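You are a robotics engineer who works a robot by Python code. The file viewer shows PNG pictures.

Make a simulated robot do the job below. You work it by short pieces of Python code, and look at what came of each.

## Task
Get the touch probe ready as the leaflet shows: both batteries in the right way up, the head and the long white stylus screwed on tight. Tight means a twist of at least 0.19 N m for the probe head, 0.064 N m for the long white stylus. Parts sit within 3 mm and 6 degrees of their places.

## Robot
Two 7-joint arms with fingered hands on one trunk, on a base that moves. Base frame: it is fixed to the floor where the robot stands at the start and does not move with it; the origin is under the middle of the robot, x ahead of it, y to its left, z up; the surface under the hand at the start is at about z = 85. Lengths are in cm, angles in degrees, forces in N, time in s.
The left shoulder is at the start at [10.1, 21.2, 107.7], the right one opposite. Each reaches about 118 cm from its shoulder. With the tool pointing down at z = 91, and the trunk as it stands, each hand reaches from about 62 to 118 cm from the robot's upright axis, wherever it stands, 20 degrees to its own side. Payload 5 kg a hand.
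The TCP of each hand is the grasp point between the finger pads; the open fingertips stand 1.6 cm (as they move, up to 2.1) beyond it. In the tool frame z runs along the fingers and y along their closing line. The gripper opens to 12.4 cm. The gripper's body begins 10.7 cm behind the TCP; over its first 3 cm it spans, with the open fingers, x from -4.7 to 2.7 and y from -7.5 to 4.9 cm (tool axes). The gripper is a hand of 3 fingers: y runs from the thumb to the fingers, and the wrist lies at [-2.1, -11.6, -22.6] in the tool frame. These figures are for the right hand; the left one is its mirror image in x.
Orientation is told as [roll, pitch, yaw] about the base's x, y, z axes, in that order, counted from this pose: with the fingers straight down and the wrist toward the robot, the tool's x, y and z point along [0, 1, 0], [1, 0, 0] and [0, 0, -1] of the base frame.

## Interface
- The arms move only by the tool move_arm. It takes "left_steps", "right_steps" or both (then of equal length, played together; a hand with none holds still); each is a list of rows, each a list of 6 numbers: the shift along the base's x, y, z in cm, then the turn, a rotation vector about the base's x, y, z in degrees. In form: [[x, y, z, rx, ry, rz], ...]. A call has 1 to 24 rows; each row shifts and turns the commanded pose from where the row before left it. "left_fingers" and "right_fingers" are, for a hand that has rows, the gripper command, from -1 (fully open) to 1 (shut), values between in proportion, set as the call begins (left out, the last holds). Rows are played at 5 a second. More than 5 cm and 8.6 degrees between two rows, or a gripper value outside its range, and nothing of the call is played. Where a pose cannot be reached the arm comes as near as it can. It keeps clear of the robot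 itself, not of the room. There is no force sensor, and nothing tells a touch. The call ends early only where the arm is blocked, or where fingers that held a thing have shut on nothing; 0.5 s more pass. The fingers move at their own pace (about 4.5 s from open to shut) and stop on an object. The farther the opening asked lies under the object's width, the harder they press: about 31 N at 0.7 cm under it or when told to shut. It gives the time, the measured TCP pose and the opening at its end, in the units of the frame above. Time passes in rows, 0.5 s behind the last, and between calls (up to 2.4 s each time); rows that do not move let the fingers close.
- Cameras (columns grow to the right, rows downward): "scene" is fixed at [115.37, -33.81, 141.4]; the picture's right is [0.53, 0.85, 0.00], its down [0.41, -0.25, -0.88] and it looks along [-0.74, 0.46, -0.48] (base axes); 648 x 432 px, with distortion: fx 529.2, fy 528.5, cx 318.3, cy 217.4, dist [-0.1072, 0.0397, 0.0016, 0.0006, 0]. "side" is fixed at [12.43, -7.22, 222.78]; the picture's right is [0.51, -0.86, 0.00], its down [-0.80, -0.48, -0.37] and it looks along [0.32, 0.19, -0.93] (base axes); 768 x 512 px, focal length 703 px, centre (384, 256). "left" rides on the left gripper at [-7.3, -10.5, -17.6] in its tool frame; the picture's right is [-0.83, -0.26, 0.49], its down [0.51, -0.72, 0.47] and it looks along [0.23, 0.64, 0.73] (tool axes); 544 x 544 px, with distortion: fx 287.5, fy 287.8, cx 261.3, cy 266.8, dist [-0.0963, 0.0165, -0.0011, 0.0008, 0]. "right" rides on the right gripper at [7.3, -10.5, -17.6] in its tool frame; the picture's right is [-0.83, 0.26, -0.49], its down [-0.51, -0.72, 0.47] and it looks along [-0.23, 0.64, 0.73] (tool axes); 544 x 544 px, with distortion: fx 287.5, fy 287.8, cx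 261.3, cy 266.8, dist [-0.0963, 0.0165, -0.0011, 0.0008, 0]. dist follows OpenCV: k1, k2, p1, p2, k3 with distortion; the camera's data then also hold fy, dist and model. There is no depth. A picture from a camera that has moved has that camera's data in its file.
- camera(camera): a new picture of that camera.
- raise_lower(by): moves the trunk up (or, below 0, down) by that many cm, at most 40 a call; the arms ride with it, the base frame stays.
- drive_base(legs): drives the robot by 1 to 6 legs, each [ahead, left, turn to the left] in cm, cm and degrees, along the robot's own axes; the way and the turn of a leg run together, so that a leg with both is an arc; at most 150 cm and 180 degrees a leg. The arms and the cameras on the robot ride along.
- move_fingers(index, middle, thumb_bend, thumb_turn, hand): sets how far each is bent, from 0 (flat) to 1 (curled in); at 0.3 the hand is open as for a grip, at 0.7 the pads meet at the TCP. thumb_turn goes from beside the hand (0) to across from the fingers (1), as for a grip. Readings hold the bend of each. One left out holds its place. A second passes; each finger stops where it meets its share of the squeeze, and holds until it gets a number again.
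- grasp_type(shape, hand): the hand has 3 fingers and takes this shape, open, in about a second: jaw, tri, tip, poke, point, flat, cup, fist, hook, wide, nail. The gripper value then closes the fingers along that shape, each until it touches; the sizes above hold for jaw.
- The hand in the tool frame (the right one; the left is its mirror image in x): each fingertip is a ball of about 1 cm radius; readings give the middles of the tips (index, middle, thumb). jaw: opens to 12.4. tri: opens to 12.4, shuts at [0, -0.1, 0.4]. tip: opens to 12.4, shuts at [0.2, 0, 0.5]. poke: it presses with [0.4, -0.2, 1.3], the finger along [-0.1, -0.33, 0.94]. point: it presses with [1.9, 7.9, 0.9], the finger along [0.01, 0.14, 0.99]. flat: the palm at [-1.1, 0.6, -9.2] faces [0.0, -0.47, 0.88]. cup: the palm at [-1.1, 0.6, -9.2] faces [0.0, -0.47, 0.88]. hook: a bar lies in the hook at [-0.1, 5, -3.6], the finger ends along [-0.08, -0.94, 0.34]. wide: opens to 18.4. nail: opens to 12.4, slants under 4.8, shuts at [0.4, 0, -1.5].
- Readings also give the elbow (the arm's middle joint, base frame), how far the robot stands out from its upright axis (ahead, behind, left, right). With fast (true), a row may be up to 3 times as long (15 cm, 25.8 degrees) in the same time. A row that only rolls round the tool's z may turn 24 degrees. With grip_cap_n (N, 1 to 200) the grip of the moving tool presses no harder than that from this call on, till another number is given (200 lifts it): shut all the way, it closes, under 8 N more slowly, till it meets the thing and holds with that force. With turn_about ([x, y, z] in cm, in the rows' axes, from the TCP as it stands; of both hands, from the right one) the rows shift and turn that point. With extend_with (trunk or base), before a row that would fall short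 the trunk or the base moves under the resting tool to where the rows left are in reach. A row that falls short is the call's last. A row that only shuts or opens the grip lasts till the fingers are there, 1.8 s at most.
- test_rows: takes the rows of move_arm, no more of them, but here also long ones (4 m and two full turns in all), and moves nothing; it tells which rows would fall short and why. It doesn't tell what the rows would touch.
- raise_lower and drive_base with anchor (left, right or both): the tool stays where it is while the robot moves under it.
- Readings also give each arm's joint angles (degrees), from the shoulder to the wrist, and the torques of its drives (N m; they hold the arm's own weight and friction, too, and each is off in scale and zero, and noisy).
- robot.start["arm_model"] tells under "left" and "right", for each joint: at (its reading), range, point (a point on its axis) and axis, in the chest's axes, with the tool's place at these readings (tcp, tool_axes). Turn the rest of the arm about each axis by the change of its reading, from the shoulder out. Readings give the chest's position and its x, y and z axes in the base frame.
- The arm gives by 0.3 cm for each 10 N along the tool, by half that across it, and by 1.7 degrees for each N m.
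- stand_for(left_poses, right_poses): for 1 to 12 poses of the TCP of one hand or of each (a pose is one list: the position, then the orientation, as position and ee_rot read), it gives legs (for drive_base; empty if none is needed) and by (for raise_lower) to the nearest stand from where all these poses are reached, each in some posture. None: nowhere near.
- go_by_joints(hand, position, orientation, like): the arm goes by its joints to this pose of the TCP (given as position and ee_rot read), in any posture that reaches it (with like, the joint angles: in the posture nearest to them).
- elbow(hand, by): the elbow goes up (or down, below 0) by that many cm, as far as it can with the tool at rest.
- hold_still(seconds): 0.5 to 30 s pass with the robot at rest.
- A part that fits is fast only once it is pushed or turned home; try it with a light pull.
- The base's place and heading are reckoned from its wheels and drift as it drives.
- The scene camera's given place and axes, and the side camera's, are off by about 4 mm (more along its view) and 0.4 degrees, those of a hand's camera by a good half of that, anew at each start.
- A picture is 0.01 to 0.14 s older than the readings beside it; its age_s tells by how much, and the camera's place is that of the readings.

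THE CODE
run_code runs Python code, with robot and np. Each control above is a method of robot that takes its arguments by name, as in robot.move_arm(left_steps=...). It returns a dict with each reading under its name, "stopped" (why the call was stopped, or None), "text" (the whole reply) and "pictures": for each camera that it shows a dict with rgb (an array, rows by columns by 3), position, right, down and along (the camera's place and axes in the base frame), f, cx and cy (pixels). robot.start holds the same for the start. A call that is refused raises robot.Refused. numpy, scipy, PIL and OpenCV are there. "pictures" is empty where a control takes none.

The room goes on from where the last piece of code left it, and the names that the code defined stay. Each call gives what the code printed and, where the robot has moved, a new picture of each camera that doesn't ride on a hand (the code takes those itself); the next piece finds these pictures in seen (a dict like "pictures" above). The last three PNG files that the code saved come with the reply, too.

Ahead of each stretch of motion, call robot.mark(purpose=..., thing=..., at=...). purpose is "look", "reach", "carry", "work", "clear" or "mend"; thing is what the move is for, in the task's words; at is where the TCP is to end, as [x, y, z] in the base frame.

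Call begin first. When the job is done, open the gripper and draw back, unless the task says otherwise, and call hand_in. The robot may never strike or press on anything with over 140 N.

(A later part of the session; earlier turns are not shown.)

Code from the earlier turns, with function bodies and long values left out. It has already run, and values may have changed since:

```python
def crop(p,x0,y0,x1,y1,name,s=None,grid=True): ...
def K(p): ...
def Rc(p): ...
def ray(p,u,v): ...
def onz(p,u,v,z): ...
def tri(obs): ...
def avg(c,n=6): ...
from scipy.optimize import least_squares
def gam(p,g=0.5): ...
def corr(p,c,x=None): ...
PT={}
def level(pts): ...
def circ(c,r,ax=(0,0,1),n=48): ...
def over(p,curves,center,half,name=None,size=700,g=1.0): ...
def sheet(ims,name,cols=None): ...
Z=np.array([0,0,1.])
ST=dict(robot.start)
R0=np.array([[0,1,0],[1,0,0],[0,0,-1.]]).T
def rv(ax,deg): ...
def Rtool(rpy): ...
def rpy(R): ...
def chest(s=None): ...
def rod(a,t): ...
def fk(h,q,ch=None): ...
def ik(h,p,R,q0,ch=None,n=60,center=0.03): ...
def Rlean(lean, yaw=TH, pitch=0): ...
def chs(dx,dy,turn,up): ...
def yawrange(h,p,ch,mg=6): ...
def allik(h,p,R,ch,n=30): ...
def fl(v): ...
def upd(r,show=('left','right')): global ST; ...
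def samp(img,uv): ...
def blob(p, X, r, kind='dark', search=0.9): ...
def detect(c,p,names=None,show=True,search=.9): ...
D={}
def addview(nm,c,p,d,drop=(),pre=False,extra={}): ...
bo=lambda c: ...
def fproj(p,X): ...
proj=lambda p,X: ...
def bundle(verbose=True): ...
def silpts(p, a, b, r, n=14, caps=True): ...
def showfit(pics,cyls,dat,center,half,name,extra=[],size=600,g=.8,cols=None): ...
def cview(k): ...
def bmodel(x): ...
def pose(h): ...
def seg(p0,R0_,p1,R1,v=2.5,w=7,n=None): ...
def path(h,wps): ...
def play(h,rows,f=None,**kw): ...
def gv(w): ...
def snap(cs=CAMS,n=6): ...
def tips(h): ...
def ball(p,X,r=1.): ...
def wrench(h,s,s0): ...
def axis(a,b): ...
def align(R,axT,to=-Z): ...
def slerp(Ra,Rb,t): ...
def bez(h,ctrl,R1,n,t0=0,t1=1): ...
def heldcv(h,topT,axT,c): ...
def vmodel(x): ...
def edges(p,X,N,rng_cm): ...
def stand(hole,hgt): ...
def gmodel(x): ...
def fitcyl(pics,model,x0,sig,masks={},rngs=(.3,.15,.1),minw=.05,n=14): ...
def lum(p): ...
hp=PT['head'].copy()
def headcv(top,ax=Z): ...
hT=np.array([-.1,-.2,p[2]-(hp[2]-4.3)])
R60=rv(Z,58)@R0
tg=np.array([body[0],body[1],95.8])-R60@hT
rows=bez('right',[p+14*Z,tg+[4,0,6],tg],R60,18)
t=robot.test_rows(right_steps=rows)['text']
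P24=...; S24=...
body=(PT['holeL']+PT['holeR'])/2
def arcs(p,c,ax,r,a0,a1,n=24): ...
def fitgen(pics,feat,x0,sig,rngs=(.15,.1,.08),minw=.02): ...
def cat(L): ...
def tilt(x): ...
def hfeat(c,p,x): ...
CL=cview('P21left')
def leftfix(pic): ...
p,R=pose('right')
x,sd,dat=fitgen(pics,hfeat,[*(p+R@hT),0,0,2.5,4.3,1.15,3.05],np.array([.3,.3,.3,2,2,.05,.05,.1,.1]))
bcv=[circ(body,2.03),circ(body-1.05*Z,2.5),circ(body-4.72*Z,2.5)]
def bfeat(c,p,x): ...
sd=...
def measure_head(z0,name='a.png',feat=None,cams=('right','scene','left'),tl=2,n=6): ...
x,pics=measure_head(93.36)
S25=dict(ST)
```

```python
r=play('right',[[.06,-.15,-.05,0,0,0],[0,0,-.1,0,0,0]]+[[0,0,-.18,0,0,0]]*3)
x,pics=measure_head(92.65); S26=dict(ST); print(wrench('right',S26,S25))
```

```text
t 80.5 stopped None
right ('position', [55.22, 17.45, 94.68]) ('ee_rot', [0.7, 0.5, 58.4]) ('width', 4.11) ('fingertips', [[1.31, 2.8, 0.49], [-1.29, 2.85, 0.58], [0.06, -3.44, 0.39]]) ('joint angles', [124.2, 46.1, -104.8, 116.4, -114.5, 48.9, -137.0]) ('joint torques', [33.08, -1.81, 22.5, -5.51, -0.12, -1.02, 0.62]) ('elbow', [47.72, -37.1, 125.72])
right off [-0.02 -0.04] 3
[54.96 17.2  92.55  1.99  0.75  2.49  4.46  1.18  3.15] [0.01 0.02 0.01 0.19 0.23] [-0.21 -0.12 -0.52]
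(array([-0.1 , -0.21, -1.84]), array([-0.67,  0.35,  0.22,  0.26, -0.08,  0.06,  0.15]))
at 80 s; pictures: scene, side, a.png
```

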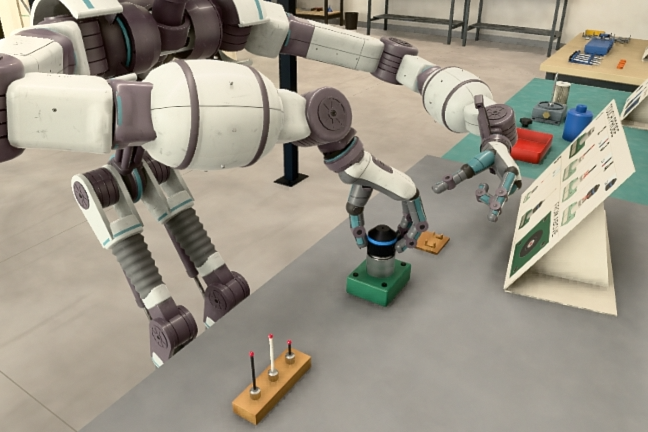

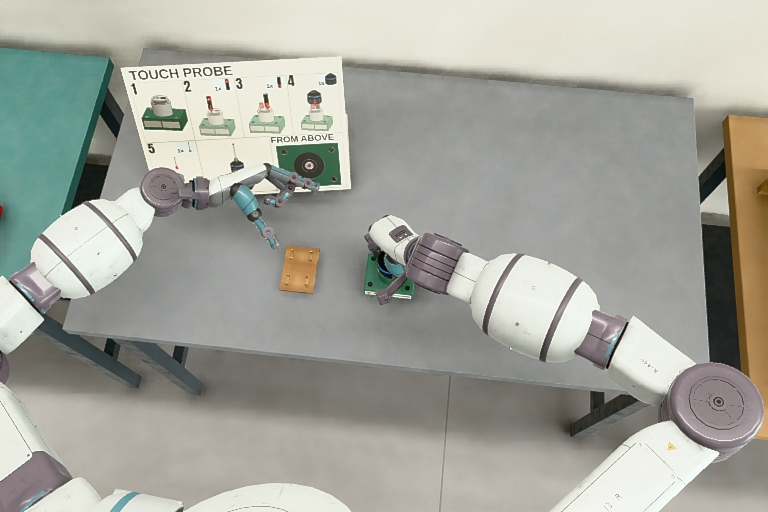

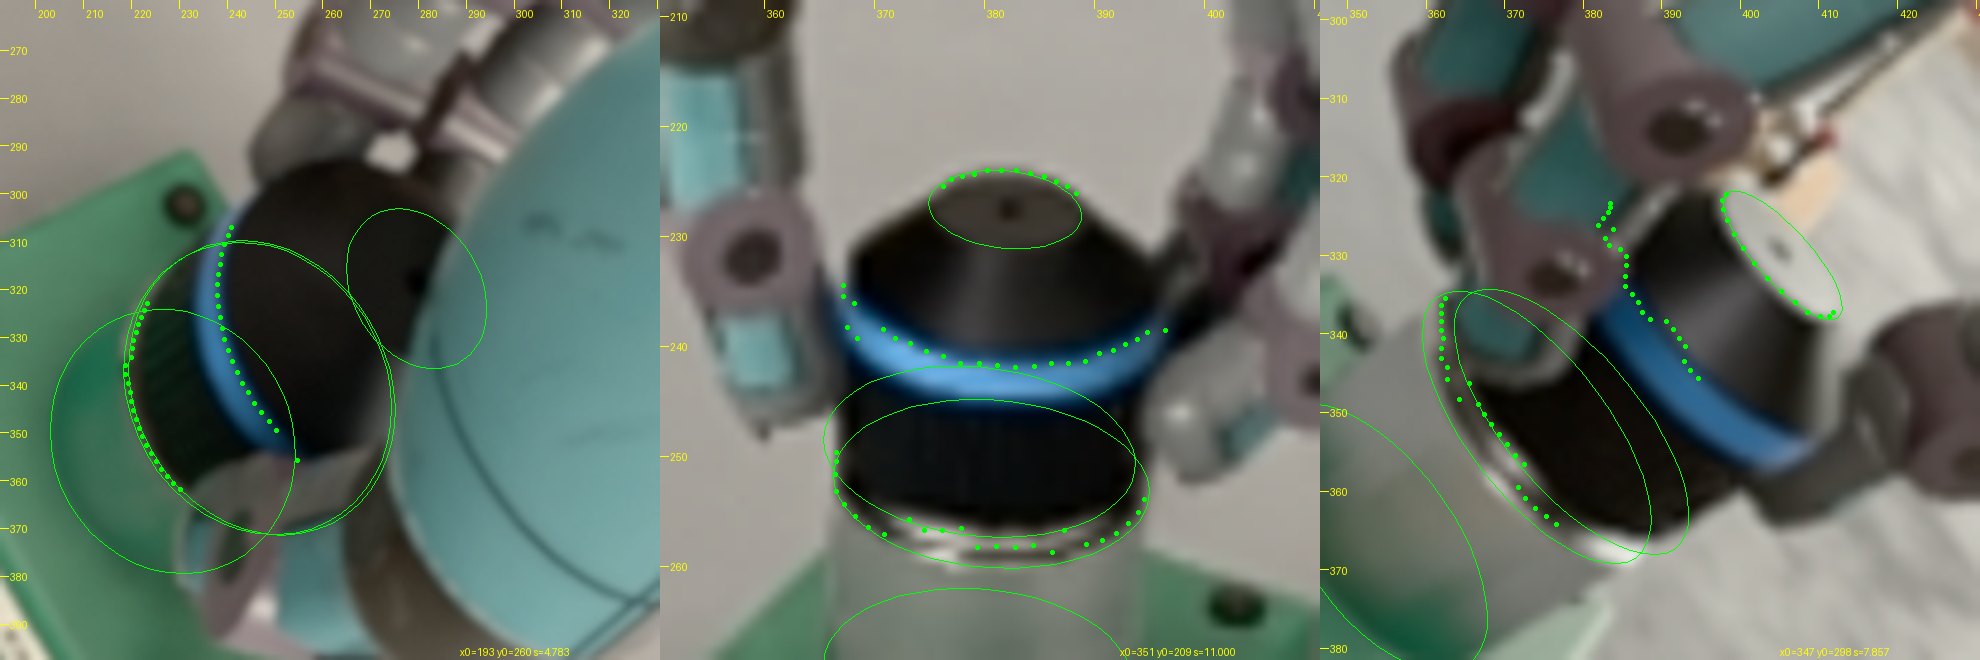

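```python
def hfeat2(c,p,x):
    ax=tilt(x); L=[]
    if c=='scene': L+=[arcs(p,x[:3]+x[6]*ax,ax,x[7],120,240,12)]
    if c=='left': L+=[arcs(p,x[:3]+x[6]*ax,ax,x[7],-85,85,14)]
    L+=[arcs(p,x[:3]+x[8]*ax,ax,2.47,*{'scene':(-65,65),'left':(-10,55),'right':(-60,25)}[c])]
    return cat(L)
x,pics=measure_head(92.55,feat=hfeat2,tl=.7)
r=play('right',[[0,0,-.11,0,0,0]]*2)
x,pics=measure_head(92.4,feat=hfeat2,tl=.7); S27=dict(ST); print(wrench('right',S27,S25))
```

```text
right off [-0.02 -0.04] 3
[55.03 17.31 92.54  1.19 -0.22  2.47  4.46  1.18  3.14] [0.03 0.03 0.01 0.32 0.38] [-0.13 -0.01 -0.53]
t 81.0 stopped None
right ('position', [55.22, 17.44, 94.65]) ('ee_rot', [0.7, 0.4, 58.4]) ('width', 4.11) ('fingertips', [[1.31, 2.8, 0.49], [-1.29, 2.85, 0.58], [0.06, -3.44, 0.39]]) ('joint angles', [124.1, 46.2, -104.8, 116.4, -114.7, 48.8, -136.9]) ('joint torques', [31.76, -2.07, 20.68, -5.9, 0.0, -0.75, 0.58]) ('elbow', [47.72, -37.1, 125.72])
right off [-0.01 -0.03] 2
[55.04 17.29 92.53  1.06  0.02  2.47  4.47  1.18  3.13] [0.03 0.04 0.01 0.33 0.39] [-0.12 -0.02 -0.54]
(array([-0.36, -0.41,  1.28]), array([-0.16,  0.15,  0.05, -0.02, -0.02,  0.05,  0.15]))
at 81 s; pictures: scene, side, a.png
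```

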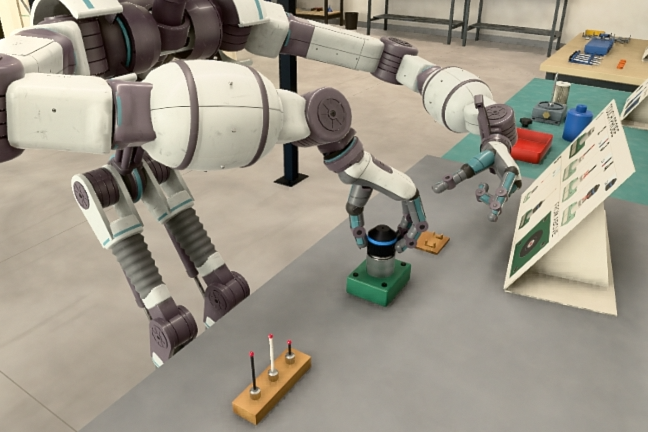

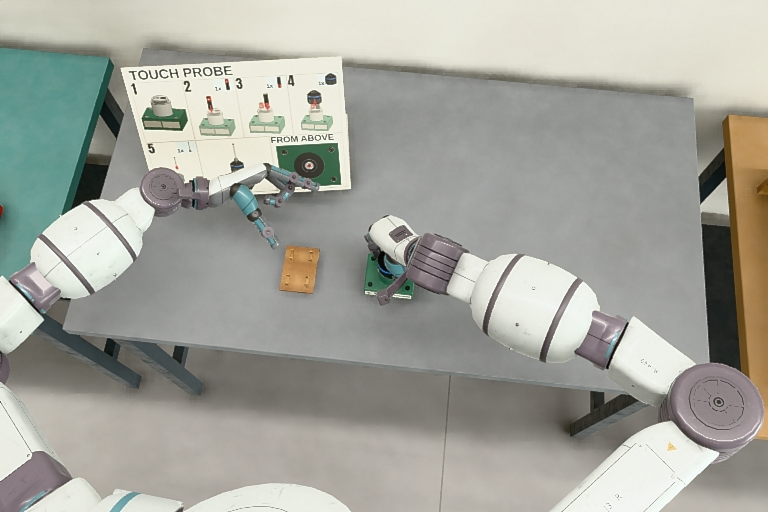

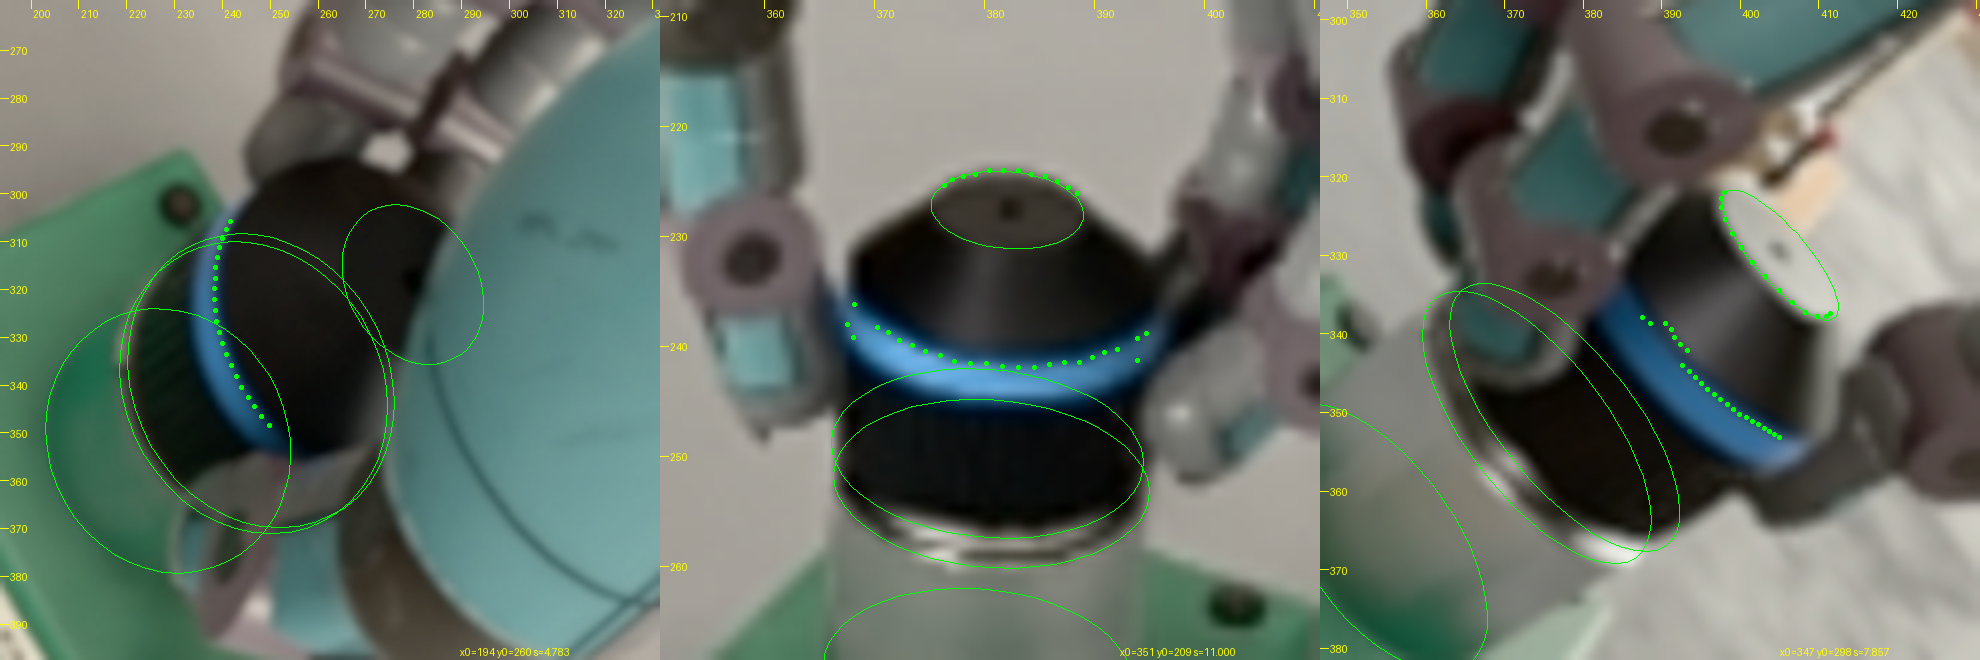

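```python
robot.mark(purpose='work',thing='probe head',at=fl(pose('right')[0]-.5*Z))
LOG=[]
pivT=pose('right')[1].T@np.array([-.08,-.13,-.45])
def turn(deg,dz=0,step=8.,**kw):
    n=int(np.ceil(abs(deg)/step)); p,R=pose('right')
    r=play('right',[[0,0,dz/n,0,0,deg/n]]*n,turn_about=fl(R@pivT),**kw); LOG.append(dict(ST)); return r
def headz(z0,name='a.png',n=6):
    PP,CC=snap(['right','scene','left'],n=n); pics={'right':CC['right'],'scene':CC['scene'],'left':leftfix(PP['left'])}
    def ft(c,p,x):
        c0=np.array([55.11,17.30,x[0]])
        return cat([arcs(p,c0+3.14*Z,Z,2.47,-50,50,30),arcs(p,c0+4.46*Z,Z,1.18,*((130,230) if c=='scene' else (-60,60)),14)])
    out=[];dat=[]
    for c in('scene','left'):
        x,sd,d=fitgen({c:pics[c]},ft,[z0],np.array([.3])); out.append(x[0]); dat+=d
    print('rim z',np.round(out,3).tolist())
    showfit(pics,[],dat,body+1.5*Z,5,name,extra=[],size=660,g=.6)
    return np.array(out),pics
z,_=headz(92.53)
turn(-120,-.07)
z,pa=headz(92.47)
```

```text
rim z [92.518, 92.551]
t 84.4 stopped None
right ('position', [55.24, 17.14, 94.6]) ('ee_rot', [1.1, 0.7, -62.1]) ('width', 3.99) ('fingertips', [[1.31, 2.8, 0.49], [-1.29, 2.85, 0.58], [0.06, -3.44, 0.39]]) ('joint angles', [130.0, 20.2, -111.5, 102.1, -94.6, 105.1, -18.4]) ('joint torques', [35.52, 0.63, 16.63, -6.28, 0.6, 1.58, 0.22]) ('elbow', [50.39, -15.86, 131.2])
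rim z [92.56, 92.541]
at 84 s; pictures: scene, side, a.png
```

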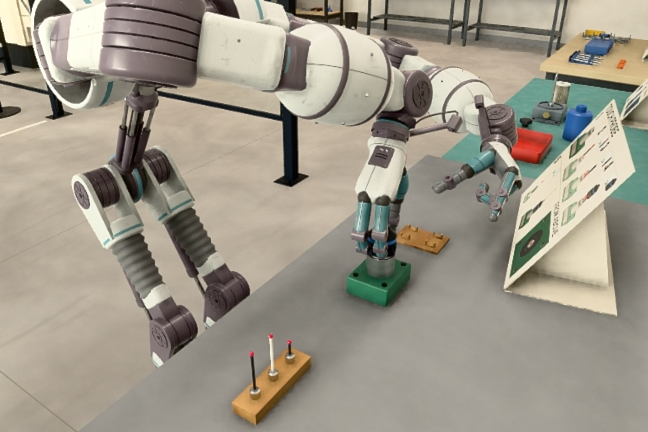

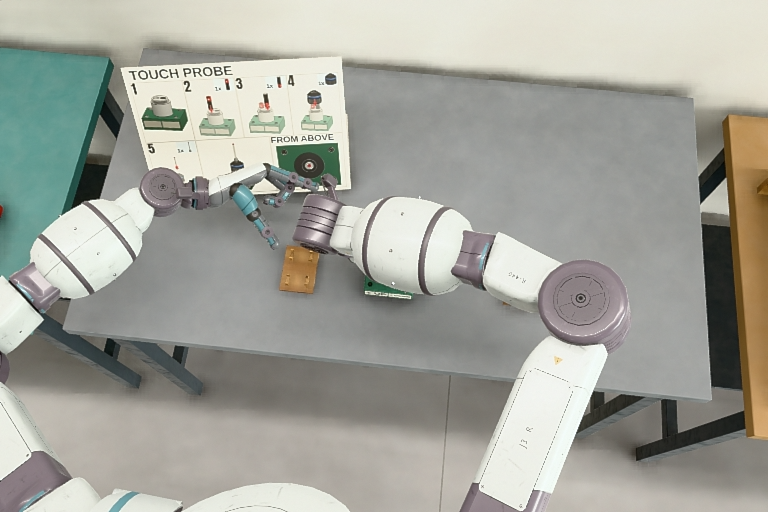

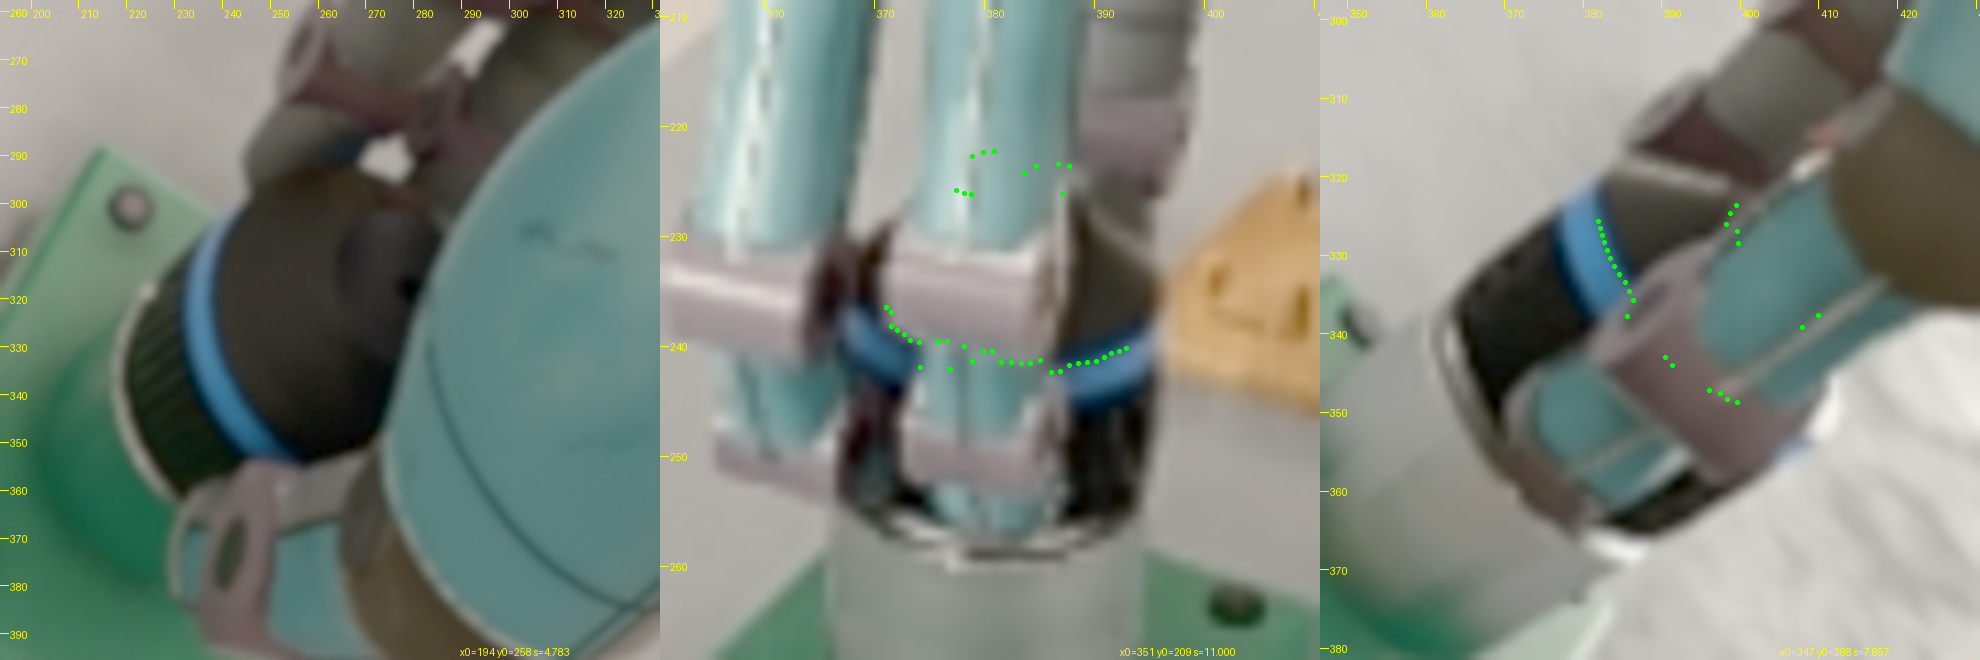

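```python
print(robot.test_rows(right_steps=[[0,0,0,0,0,-8]]*22)['text'])
turn(-72,-.04)
z,pb=headz(92.45)
```

```text
every row is in reach
right fingertips at the last pose, as now bent (base frame): [[52.5, 18.8, 94.0], [54.7, 20.2, 94.0], [56.9, 14.1, 94.2]]
t 86.5 stopped None
right ('position', [55.12, 17.06, 94.58]) ('ee_rot', [1.1, 0.5, -134.0]) ('width', 3.9) ('fingertips', [[1.31, 2.82, 0.4], [-1.24, 2.83, 0.51], [-0.11, -3.4, 0.37]]) ('joint angles', [131.2, 16.5, -117.8, 81.8, -54.3, 100.4, 31.9]) ('joint torques', [38.35, 0.59, 16.01, -8.44, 0.89, 1.8, 0.66]) ('elbow', [50.1, -13.25, 132.44])
rim z [92.423, 92.513]
at 86 s; pictures: scene, side, a.png
```

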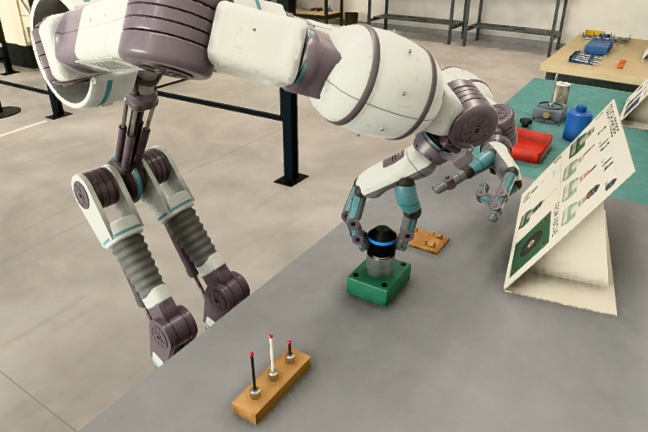

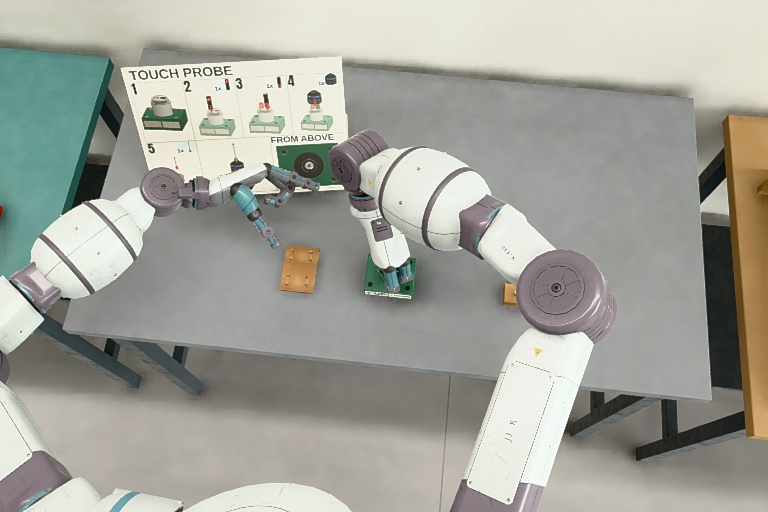

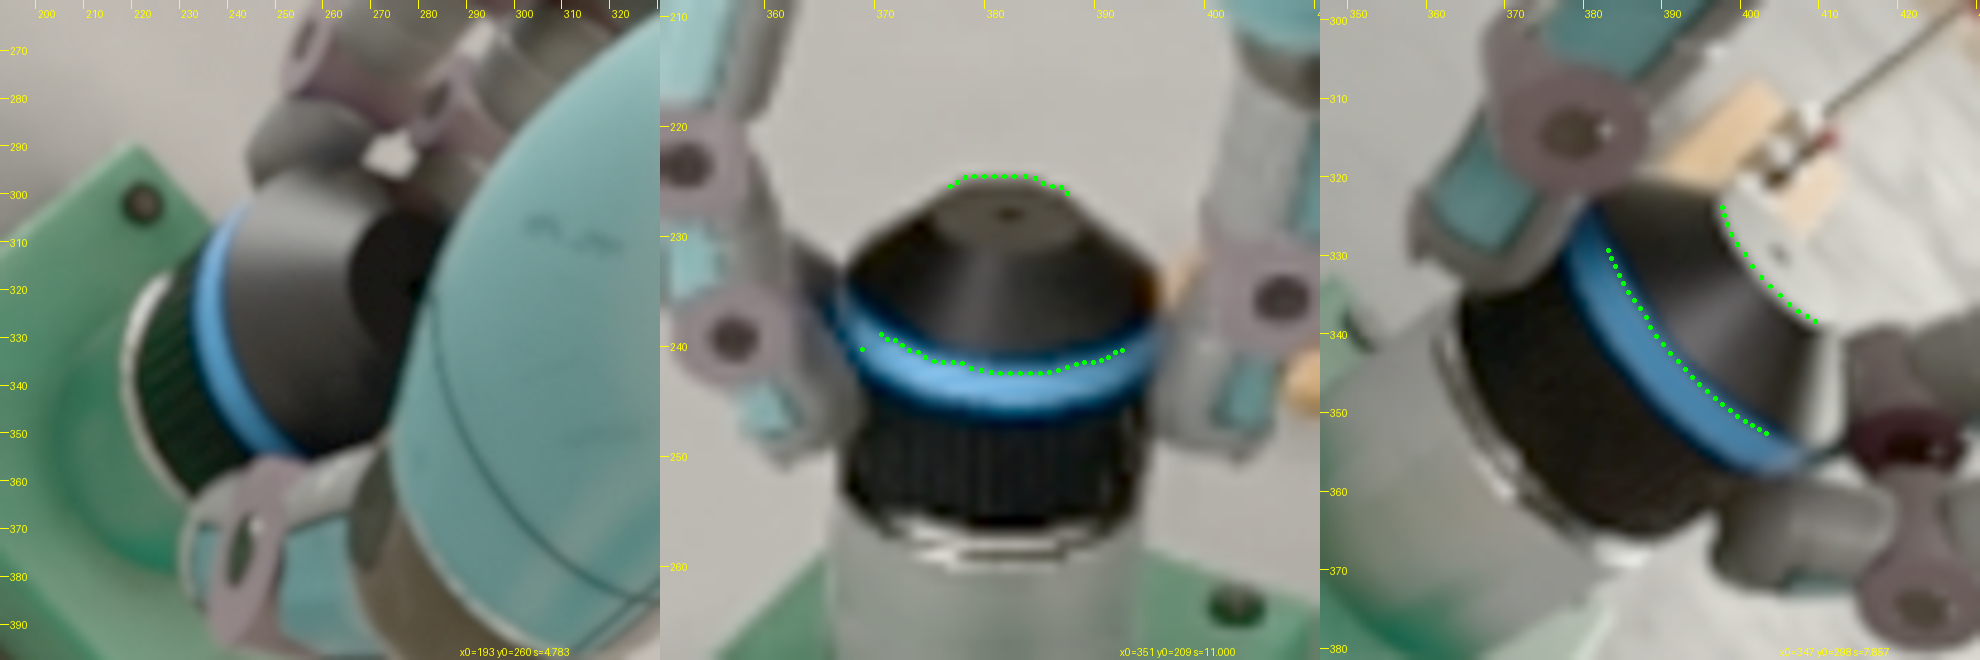

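```python
t=robot.test_rows(right_steps=[[0,0,0,0,0,-8]]*20)['text']; print(t)
turn(-112,-.04)
z,pc=headz(92.42)
```

```text
right hand would fall short: row 19, 20 (row 19: joint 3, 7 at its end (1 is at the shoulder); short by 0.1 cm and 4.0 degrees; another posture of the arm reaches the last pose; with extend_with the robot looks for a place from which the rows are in reach)
right fingertips at the last pose, as now bent (base frame): [[54.9, 20.1, 94.1], [57.3, 19.1, 94.0], [53.7, 13.9, 94.2]]
t 89.6 stopped None
right ('position', [55.18, 17.25, 94.38]) ('ee_rot', [1.2, 0.6, 114.0]) ('width', 4.14) ('fingertips', [[1.12, 2.85, 0.53], [-1.22, 2.97, 0.51], [0.05, -3.25, 0.39]]) ('joint angles', [140.4, 34.9, -129.3, 99.4, -36.6, 39.7, 116.3]) ('joint torques', [34.95, -4.95, 17.9, -7.97, 1.13, 0.39, 0.67]) ('elbow', [48.34, -29.45, 136.52])
rim z [92.37, 92.45]
at 90 s; pictures: scene, side, a.png
```

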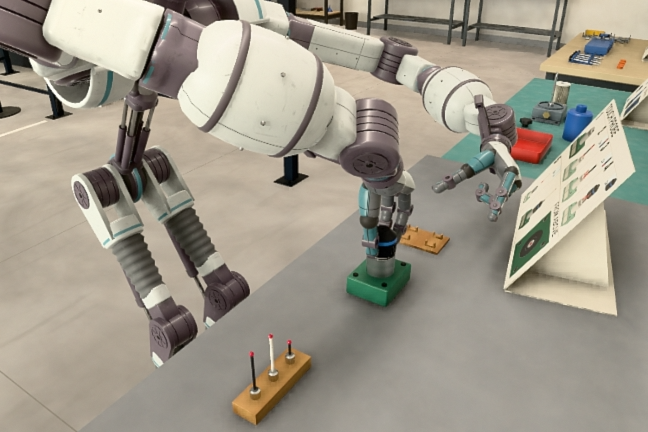

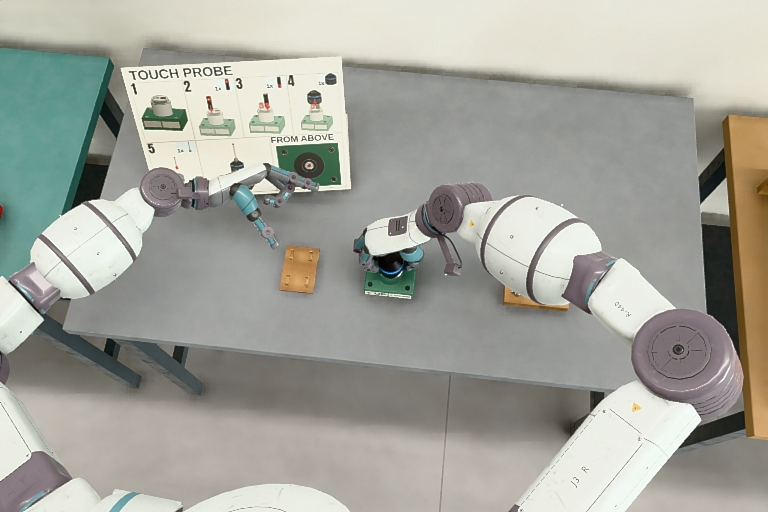

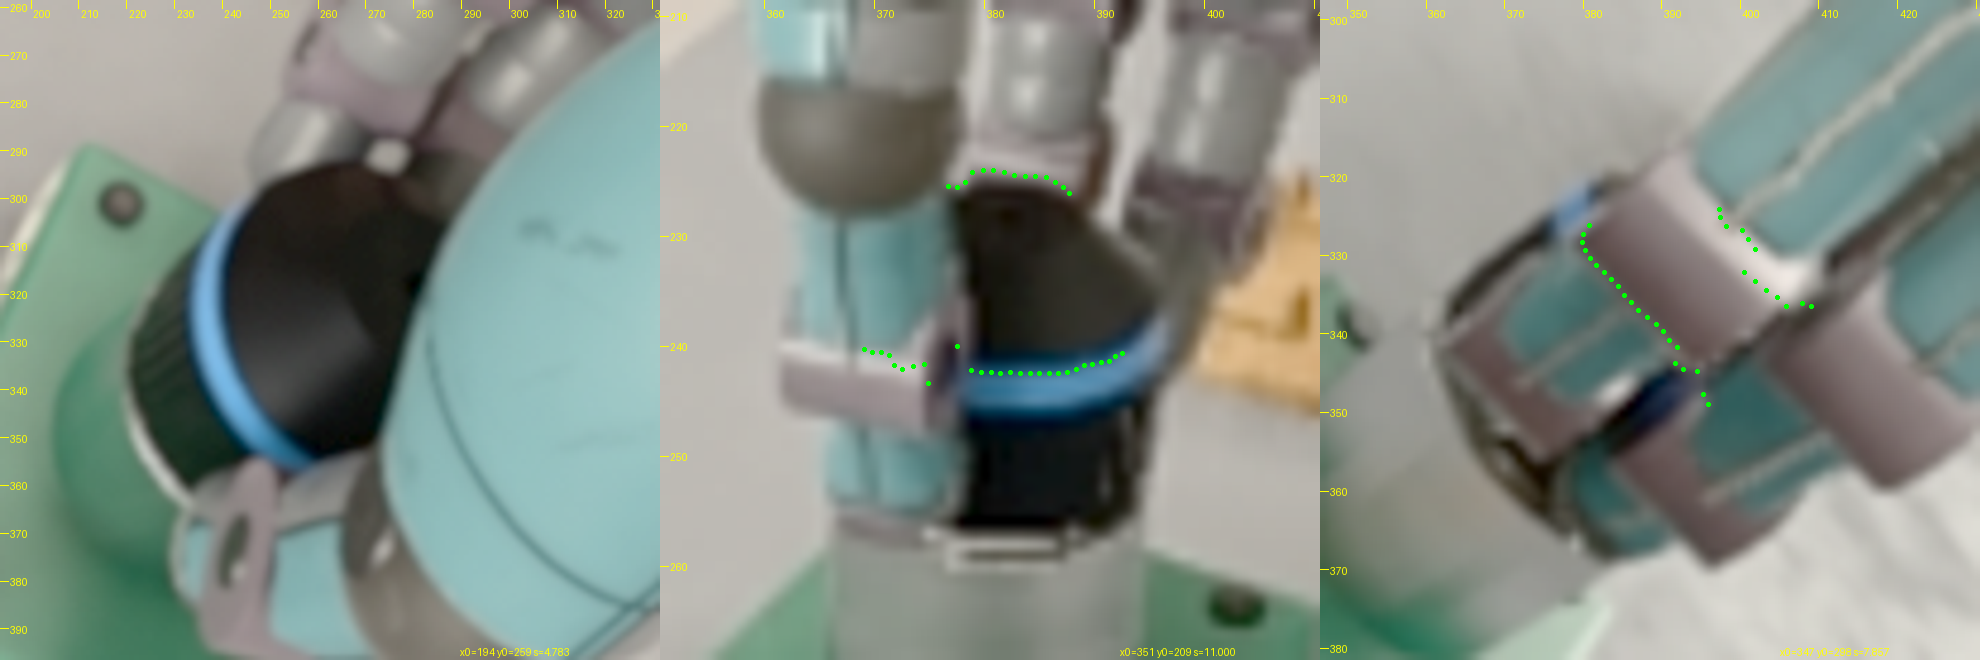

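```python
r=play('right',[[0,0,0,0,0,0]],f=gv(7.0)); LOG.append(dict(ST))
def rewind(yaw_now,yaw_to,centre,pv,z,step=15):
    p,R=pose('right'); Rl=rv(Z,yaw_now)@R0; R1=rv(Z,yaw_to)@R0
    n=int(np.ceil(abs(yaw_to-yaw_now)/step))
    first=seg(p,R,np.r_[centre[:2],z]-rv(Z,6)@Rl@np.r_[pv[:2],0],rv(Z,6)@Rl,n=1)
    a=(yaw_to-yaw_now-6)/n; rows=list(first)
    for i in range(n):
        Ra=rv(Z,yaw_now+6+a*i)@R0; Rb=rv(Z,a)@Ra
        rows.append([*fl((Ra-Rb)@np.r_[pv[:2],0]),0,0,float(a)])
    return rows
print(pivT)
rows=rewind(ST['right_ee_rot'][2]-360,60,np.array([55.14,17.31]),np.array([0,-.15]),94.5)
try: r=play('right',rows)
except robot.Refused as ex:
    print(ex)
z,pd=headz(92.39); LOG.append(dict(ST))
```

```text
t 91.3 stopped None
right ('position', [54.98, 17.49, 94.51]) ('ee_rot', [0.9, 0.4, 114.1]) ('width', 6.9) ('fingertips', [[1.3, 4.32, 0.46], [-1.22, 4.54, 0.48], [-0.07, -4.61, 0.39]]) ('joint angles', [140.4, 34.9, -129.2, 99.5, -36.6, 39.6, 116.3]) ('joint torques', [35.49, -4.38, 18.6, -9.58, 0.97, -0.16, 0.42]) ('elbow', [48.34, -29.45, 136.52])
[-0.01 -0.15  0.45]
t 96.3 stopped None
right ('position', [55.28, 17.24, 94.59]) ('ee_rot', [-0.1, 0.0, 60.1]) ('width', 6.92) ('fingertips', [[1.3, 4.32, 0.46], [-1.22, 4.54, 0.48], [-0.07, -4.61, 0.39]]) ('joint angles', [141.9, 39.6, -127.8, 116.4, -113.6, 33.7, -129.1]) ('joint torques', [32.95, -5.46, 18.45, -8.52, 0.05, -0.64, 0.45]) ('elbow', [47.23, -33.2, 136.69])
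rim z [92.381, 92.442]
at 96 s; pictures: scene, side, a.png
```

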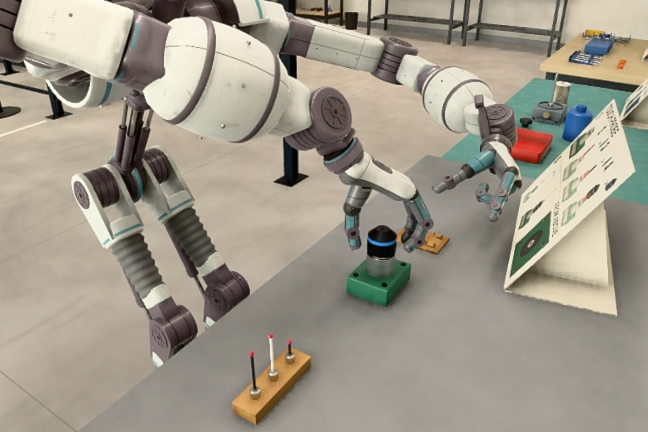

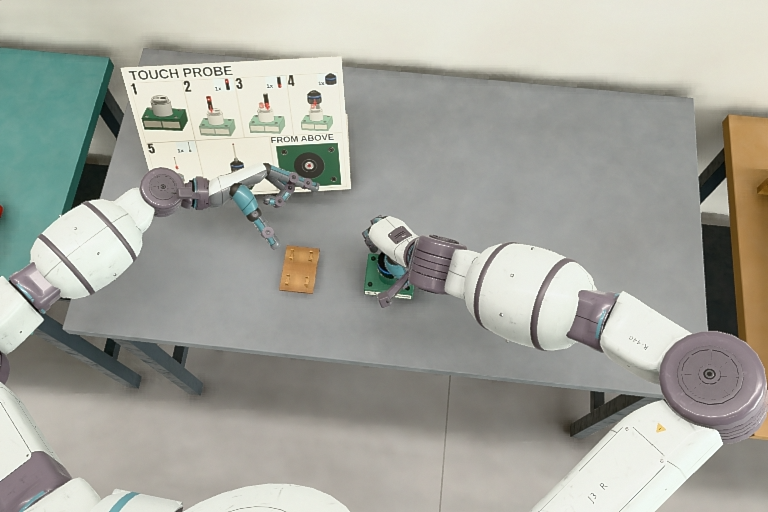

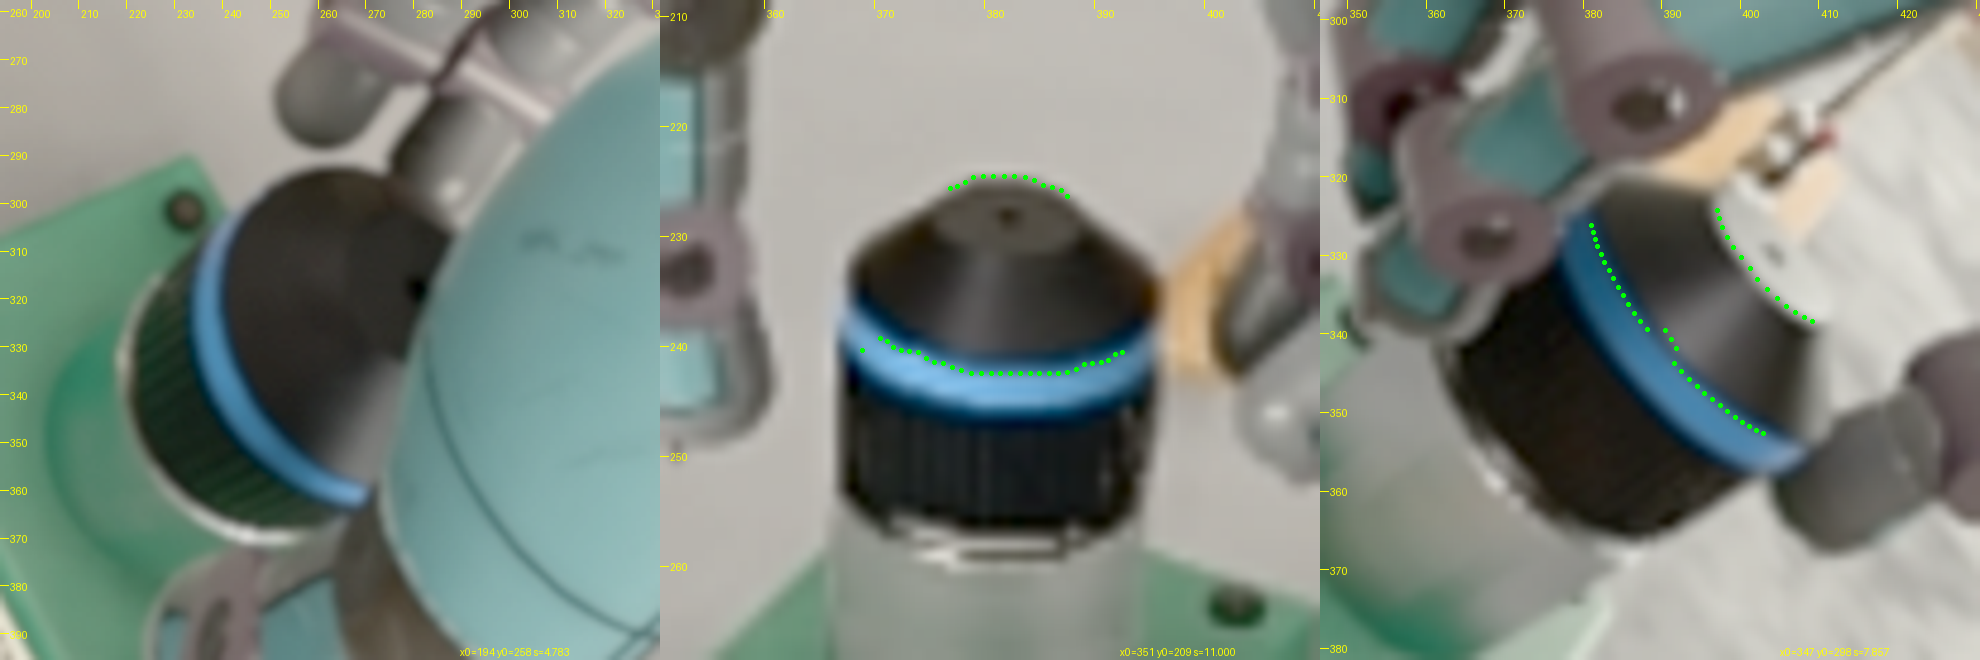

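```python
AXC=np.array([55.13,17.31])
def strokerows(yaw0,deg,pv,pitch,step):
    n=int(np.ceil(abs(deg)/step)); a=deg/n; rows=[]
    for i in range(n):
        Ra=rv(Z,yaw0+a*i)@R0; d=(Ra-rv(Z,a)@Ra)@np.r_[pv[:2],0]; d[2]=pitch*a/360
        rows.append([*map(float,d),0,0,float(a)])
    return rows
pv=np.array([0,-.15])
p,R=pose('right'); d=np.r_[AXC,94.5]-R@np.r_[pv,0]-p; print(d)
r=play('right',[[*fl(d*.7),0,0,0]]+[[0]*6]*6,f=1,grip_cap_n=12); LOG.append(dict(ST))
r=play('right',strokerows(60,-192,pv,.15,10)); LOG.append(dict(ST))
z,pe=headz(92.31)
r=play('right',strokerows(-132,-120,pv,.15,10)); LOG.append(dict(ST))
z,pf=headz(92.26,'b.png')
```

```text
[-0.08  0.2  -0.09]
t 98.1 stopped None
right ('position', [55.16, 17.46, 94.42]) ('ee_rot', [0.0, 0.1, 60.0]) ('width', 4.09) ('fingertips', [[1.27, 2.73, 0.51], [-1.17, 2.78, 0.55], [0.08, -3.54, 0.38]]) ('joint angles', [139.9, 40.3, -125.5, 116.2, -113.8, 35.2, -129.9]) ('joint torques', [32.18, -4.69, 18.86, -7.79, 0.03, -0.66, 0.47]) ('elbow', [47.61, -33.62, 136.06])
t 102.6 stopped None
right ('position', [55.01, 17.05, 94.34]) ('ee_rot', [0.0, 0.0, -132.3]) ('width', 4.01) ('fingertips', [[1.26, 2.67, 0.53], [-1.17, 2.78, 0.55], [-0.02, -3.47, 0.35]]) ('joint angles', [131.0, 16.2, -118.1, 81.3, -54.2, 100.8, 29.5]) ('joint torques', [40.47, -1.46, 19.53, -9.32, 1.18, 0.97, 0.33]) ('elbow', [50.03, -12.93, 132.08])
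rim z [92.3, 92.352]
t 106.0 stopped None
right ('position', [55.16, 17.5, 94.37]) ('ee_rot', [0.1, 0.1, 107.7]) ('width', 3.96) ('fingertips', [[1.26, 2.67, 0.53], [-1.19, 2.68, 0.52], [0.03, -3.53, 0.35]]) ('joint angles', [141.3, 35.7, -130.5, 102.2, -40.5, 33.8, 124.0]) ('joint torques', [36.36, -3.8, 19.98, -10.11, 0.96, -0.42, 0.4]) ('elbow', [47.63, -30.05, 136.95])
rim z [92.231, 92.379]
at 106 s; pictures: scene, side, a.png, b.png
```

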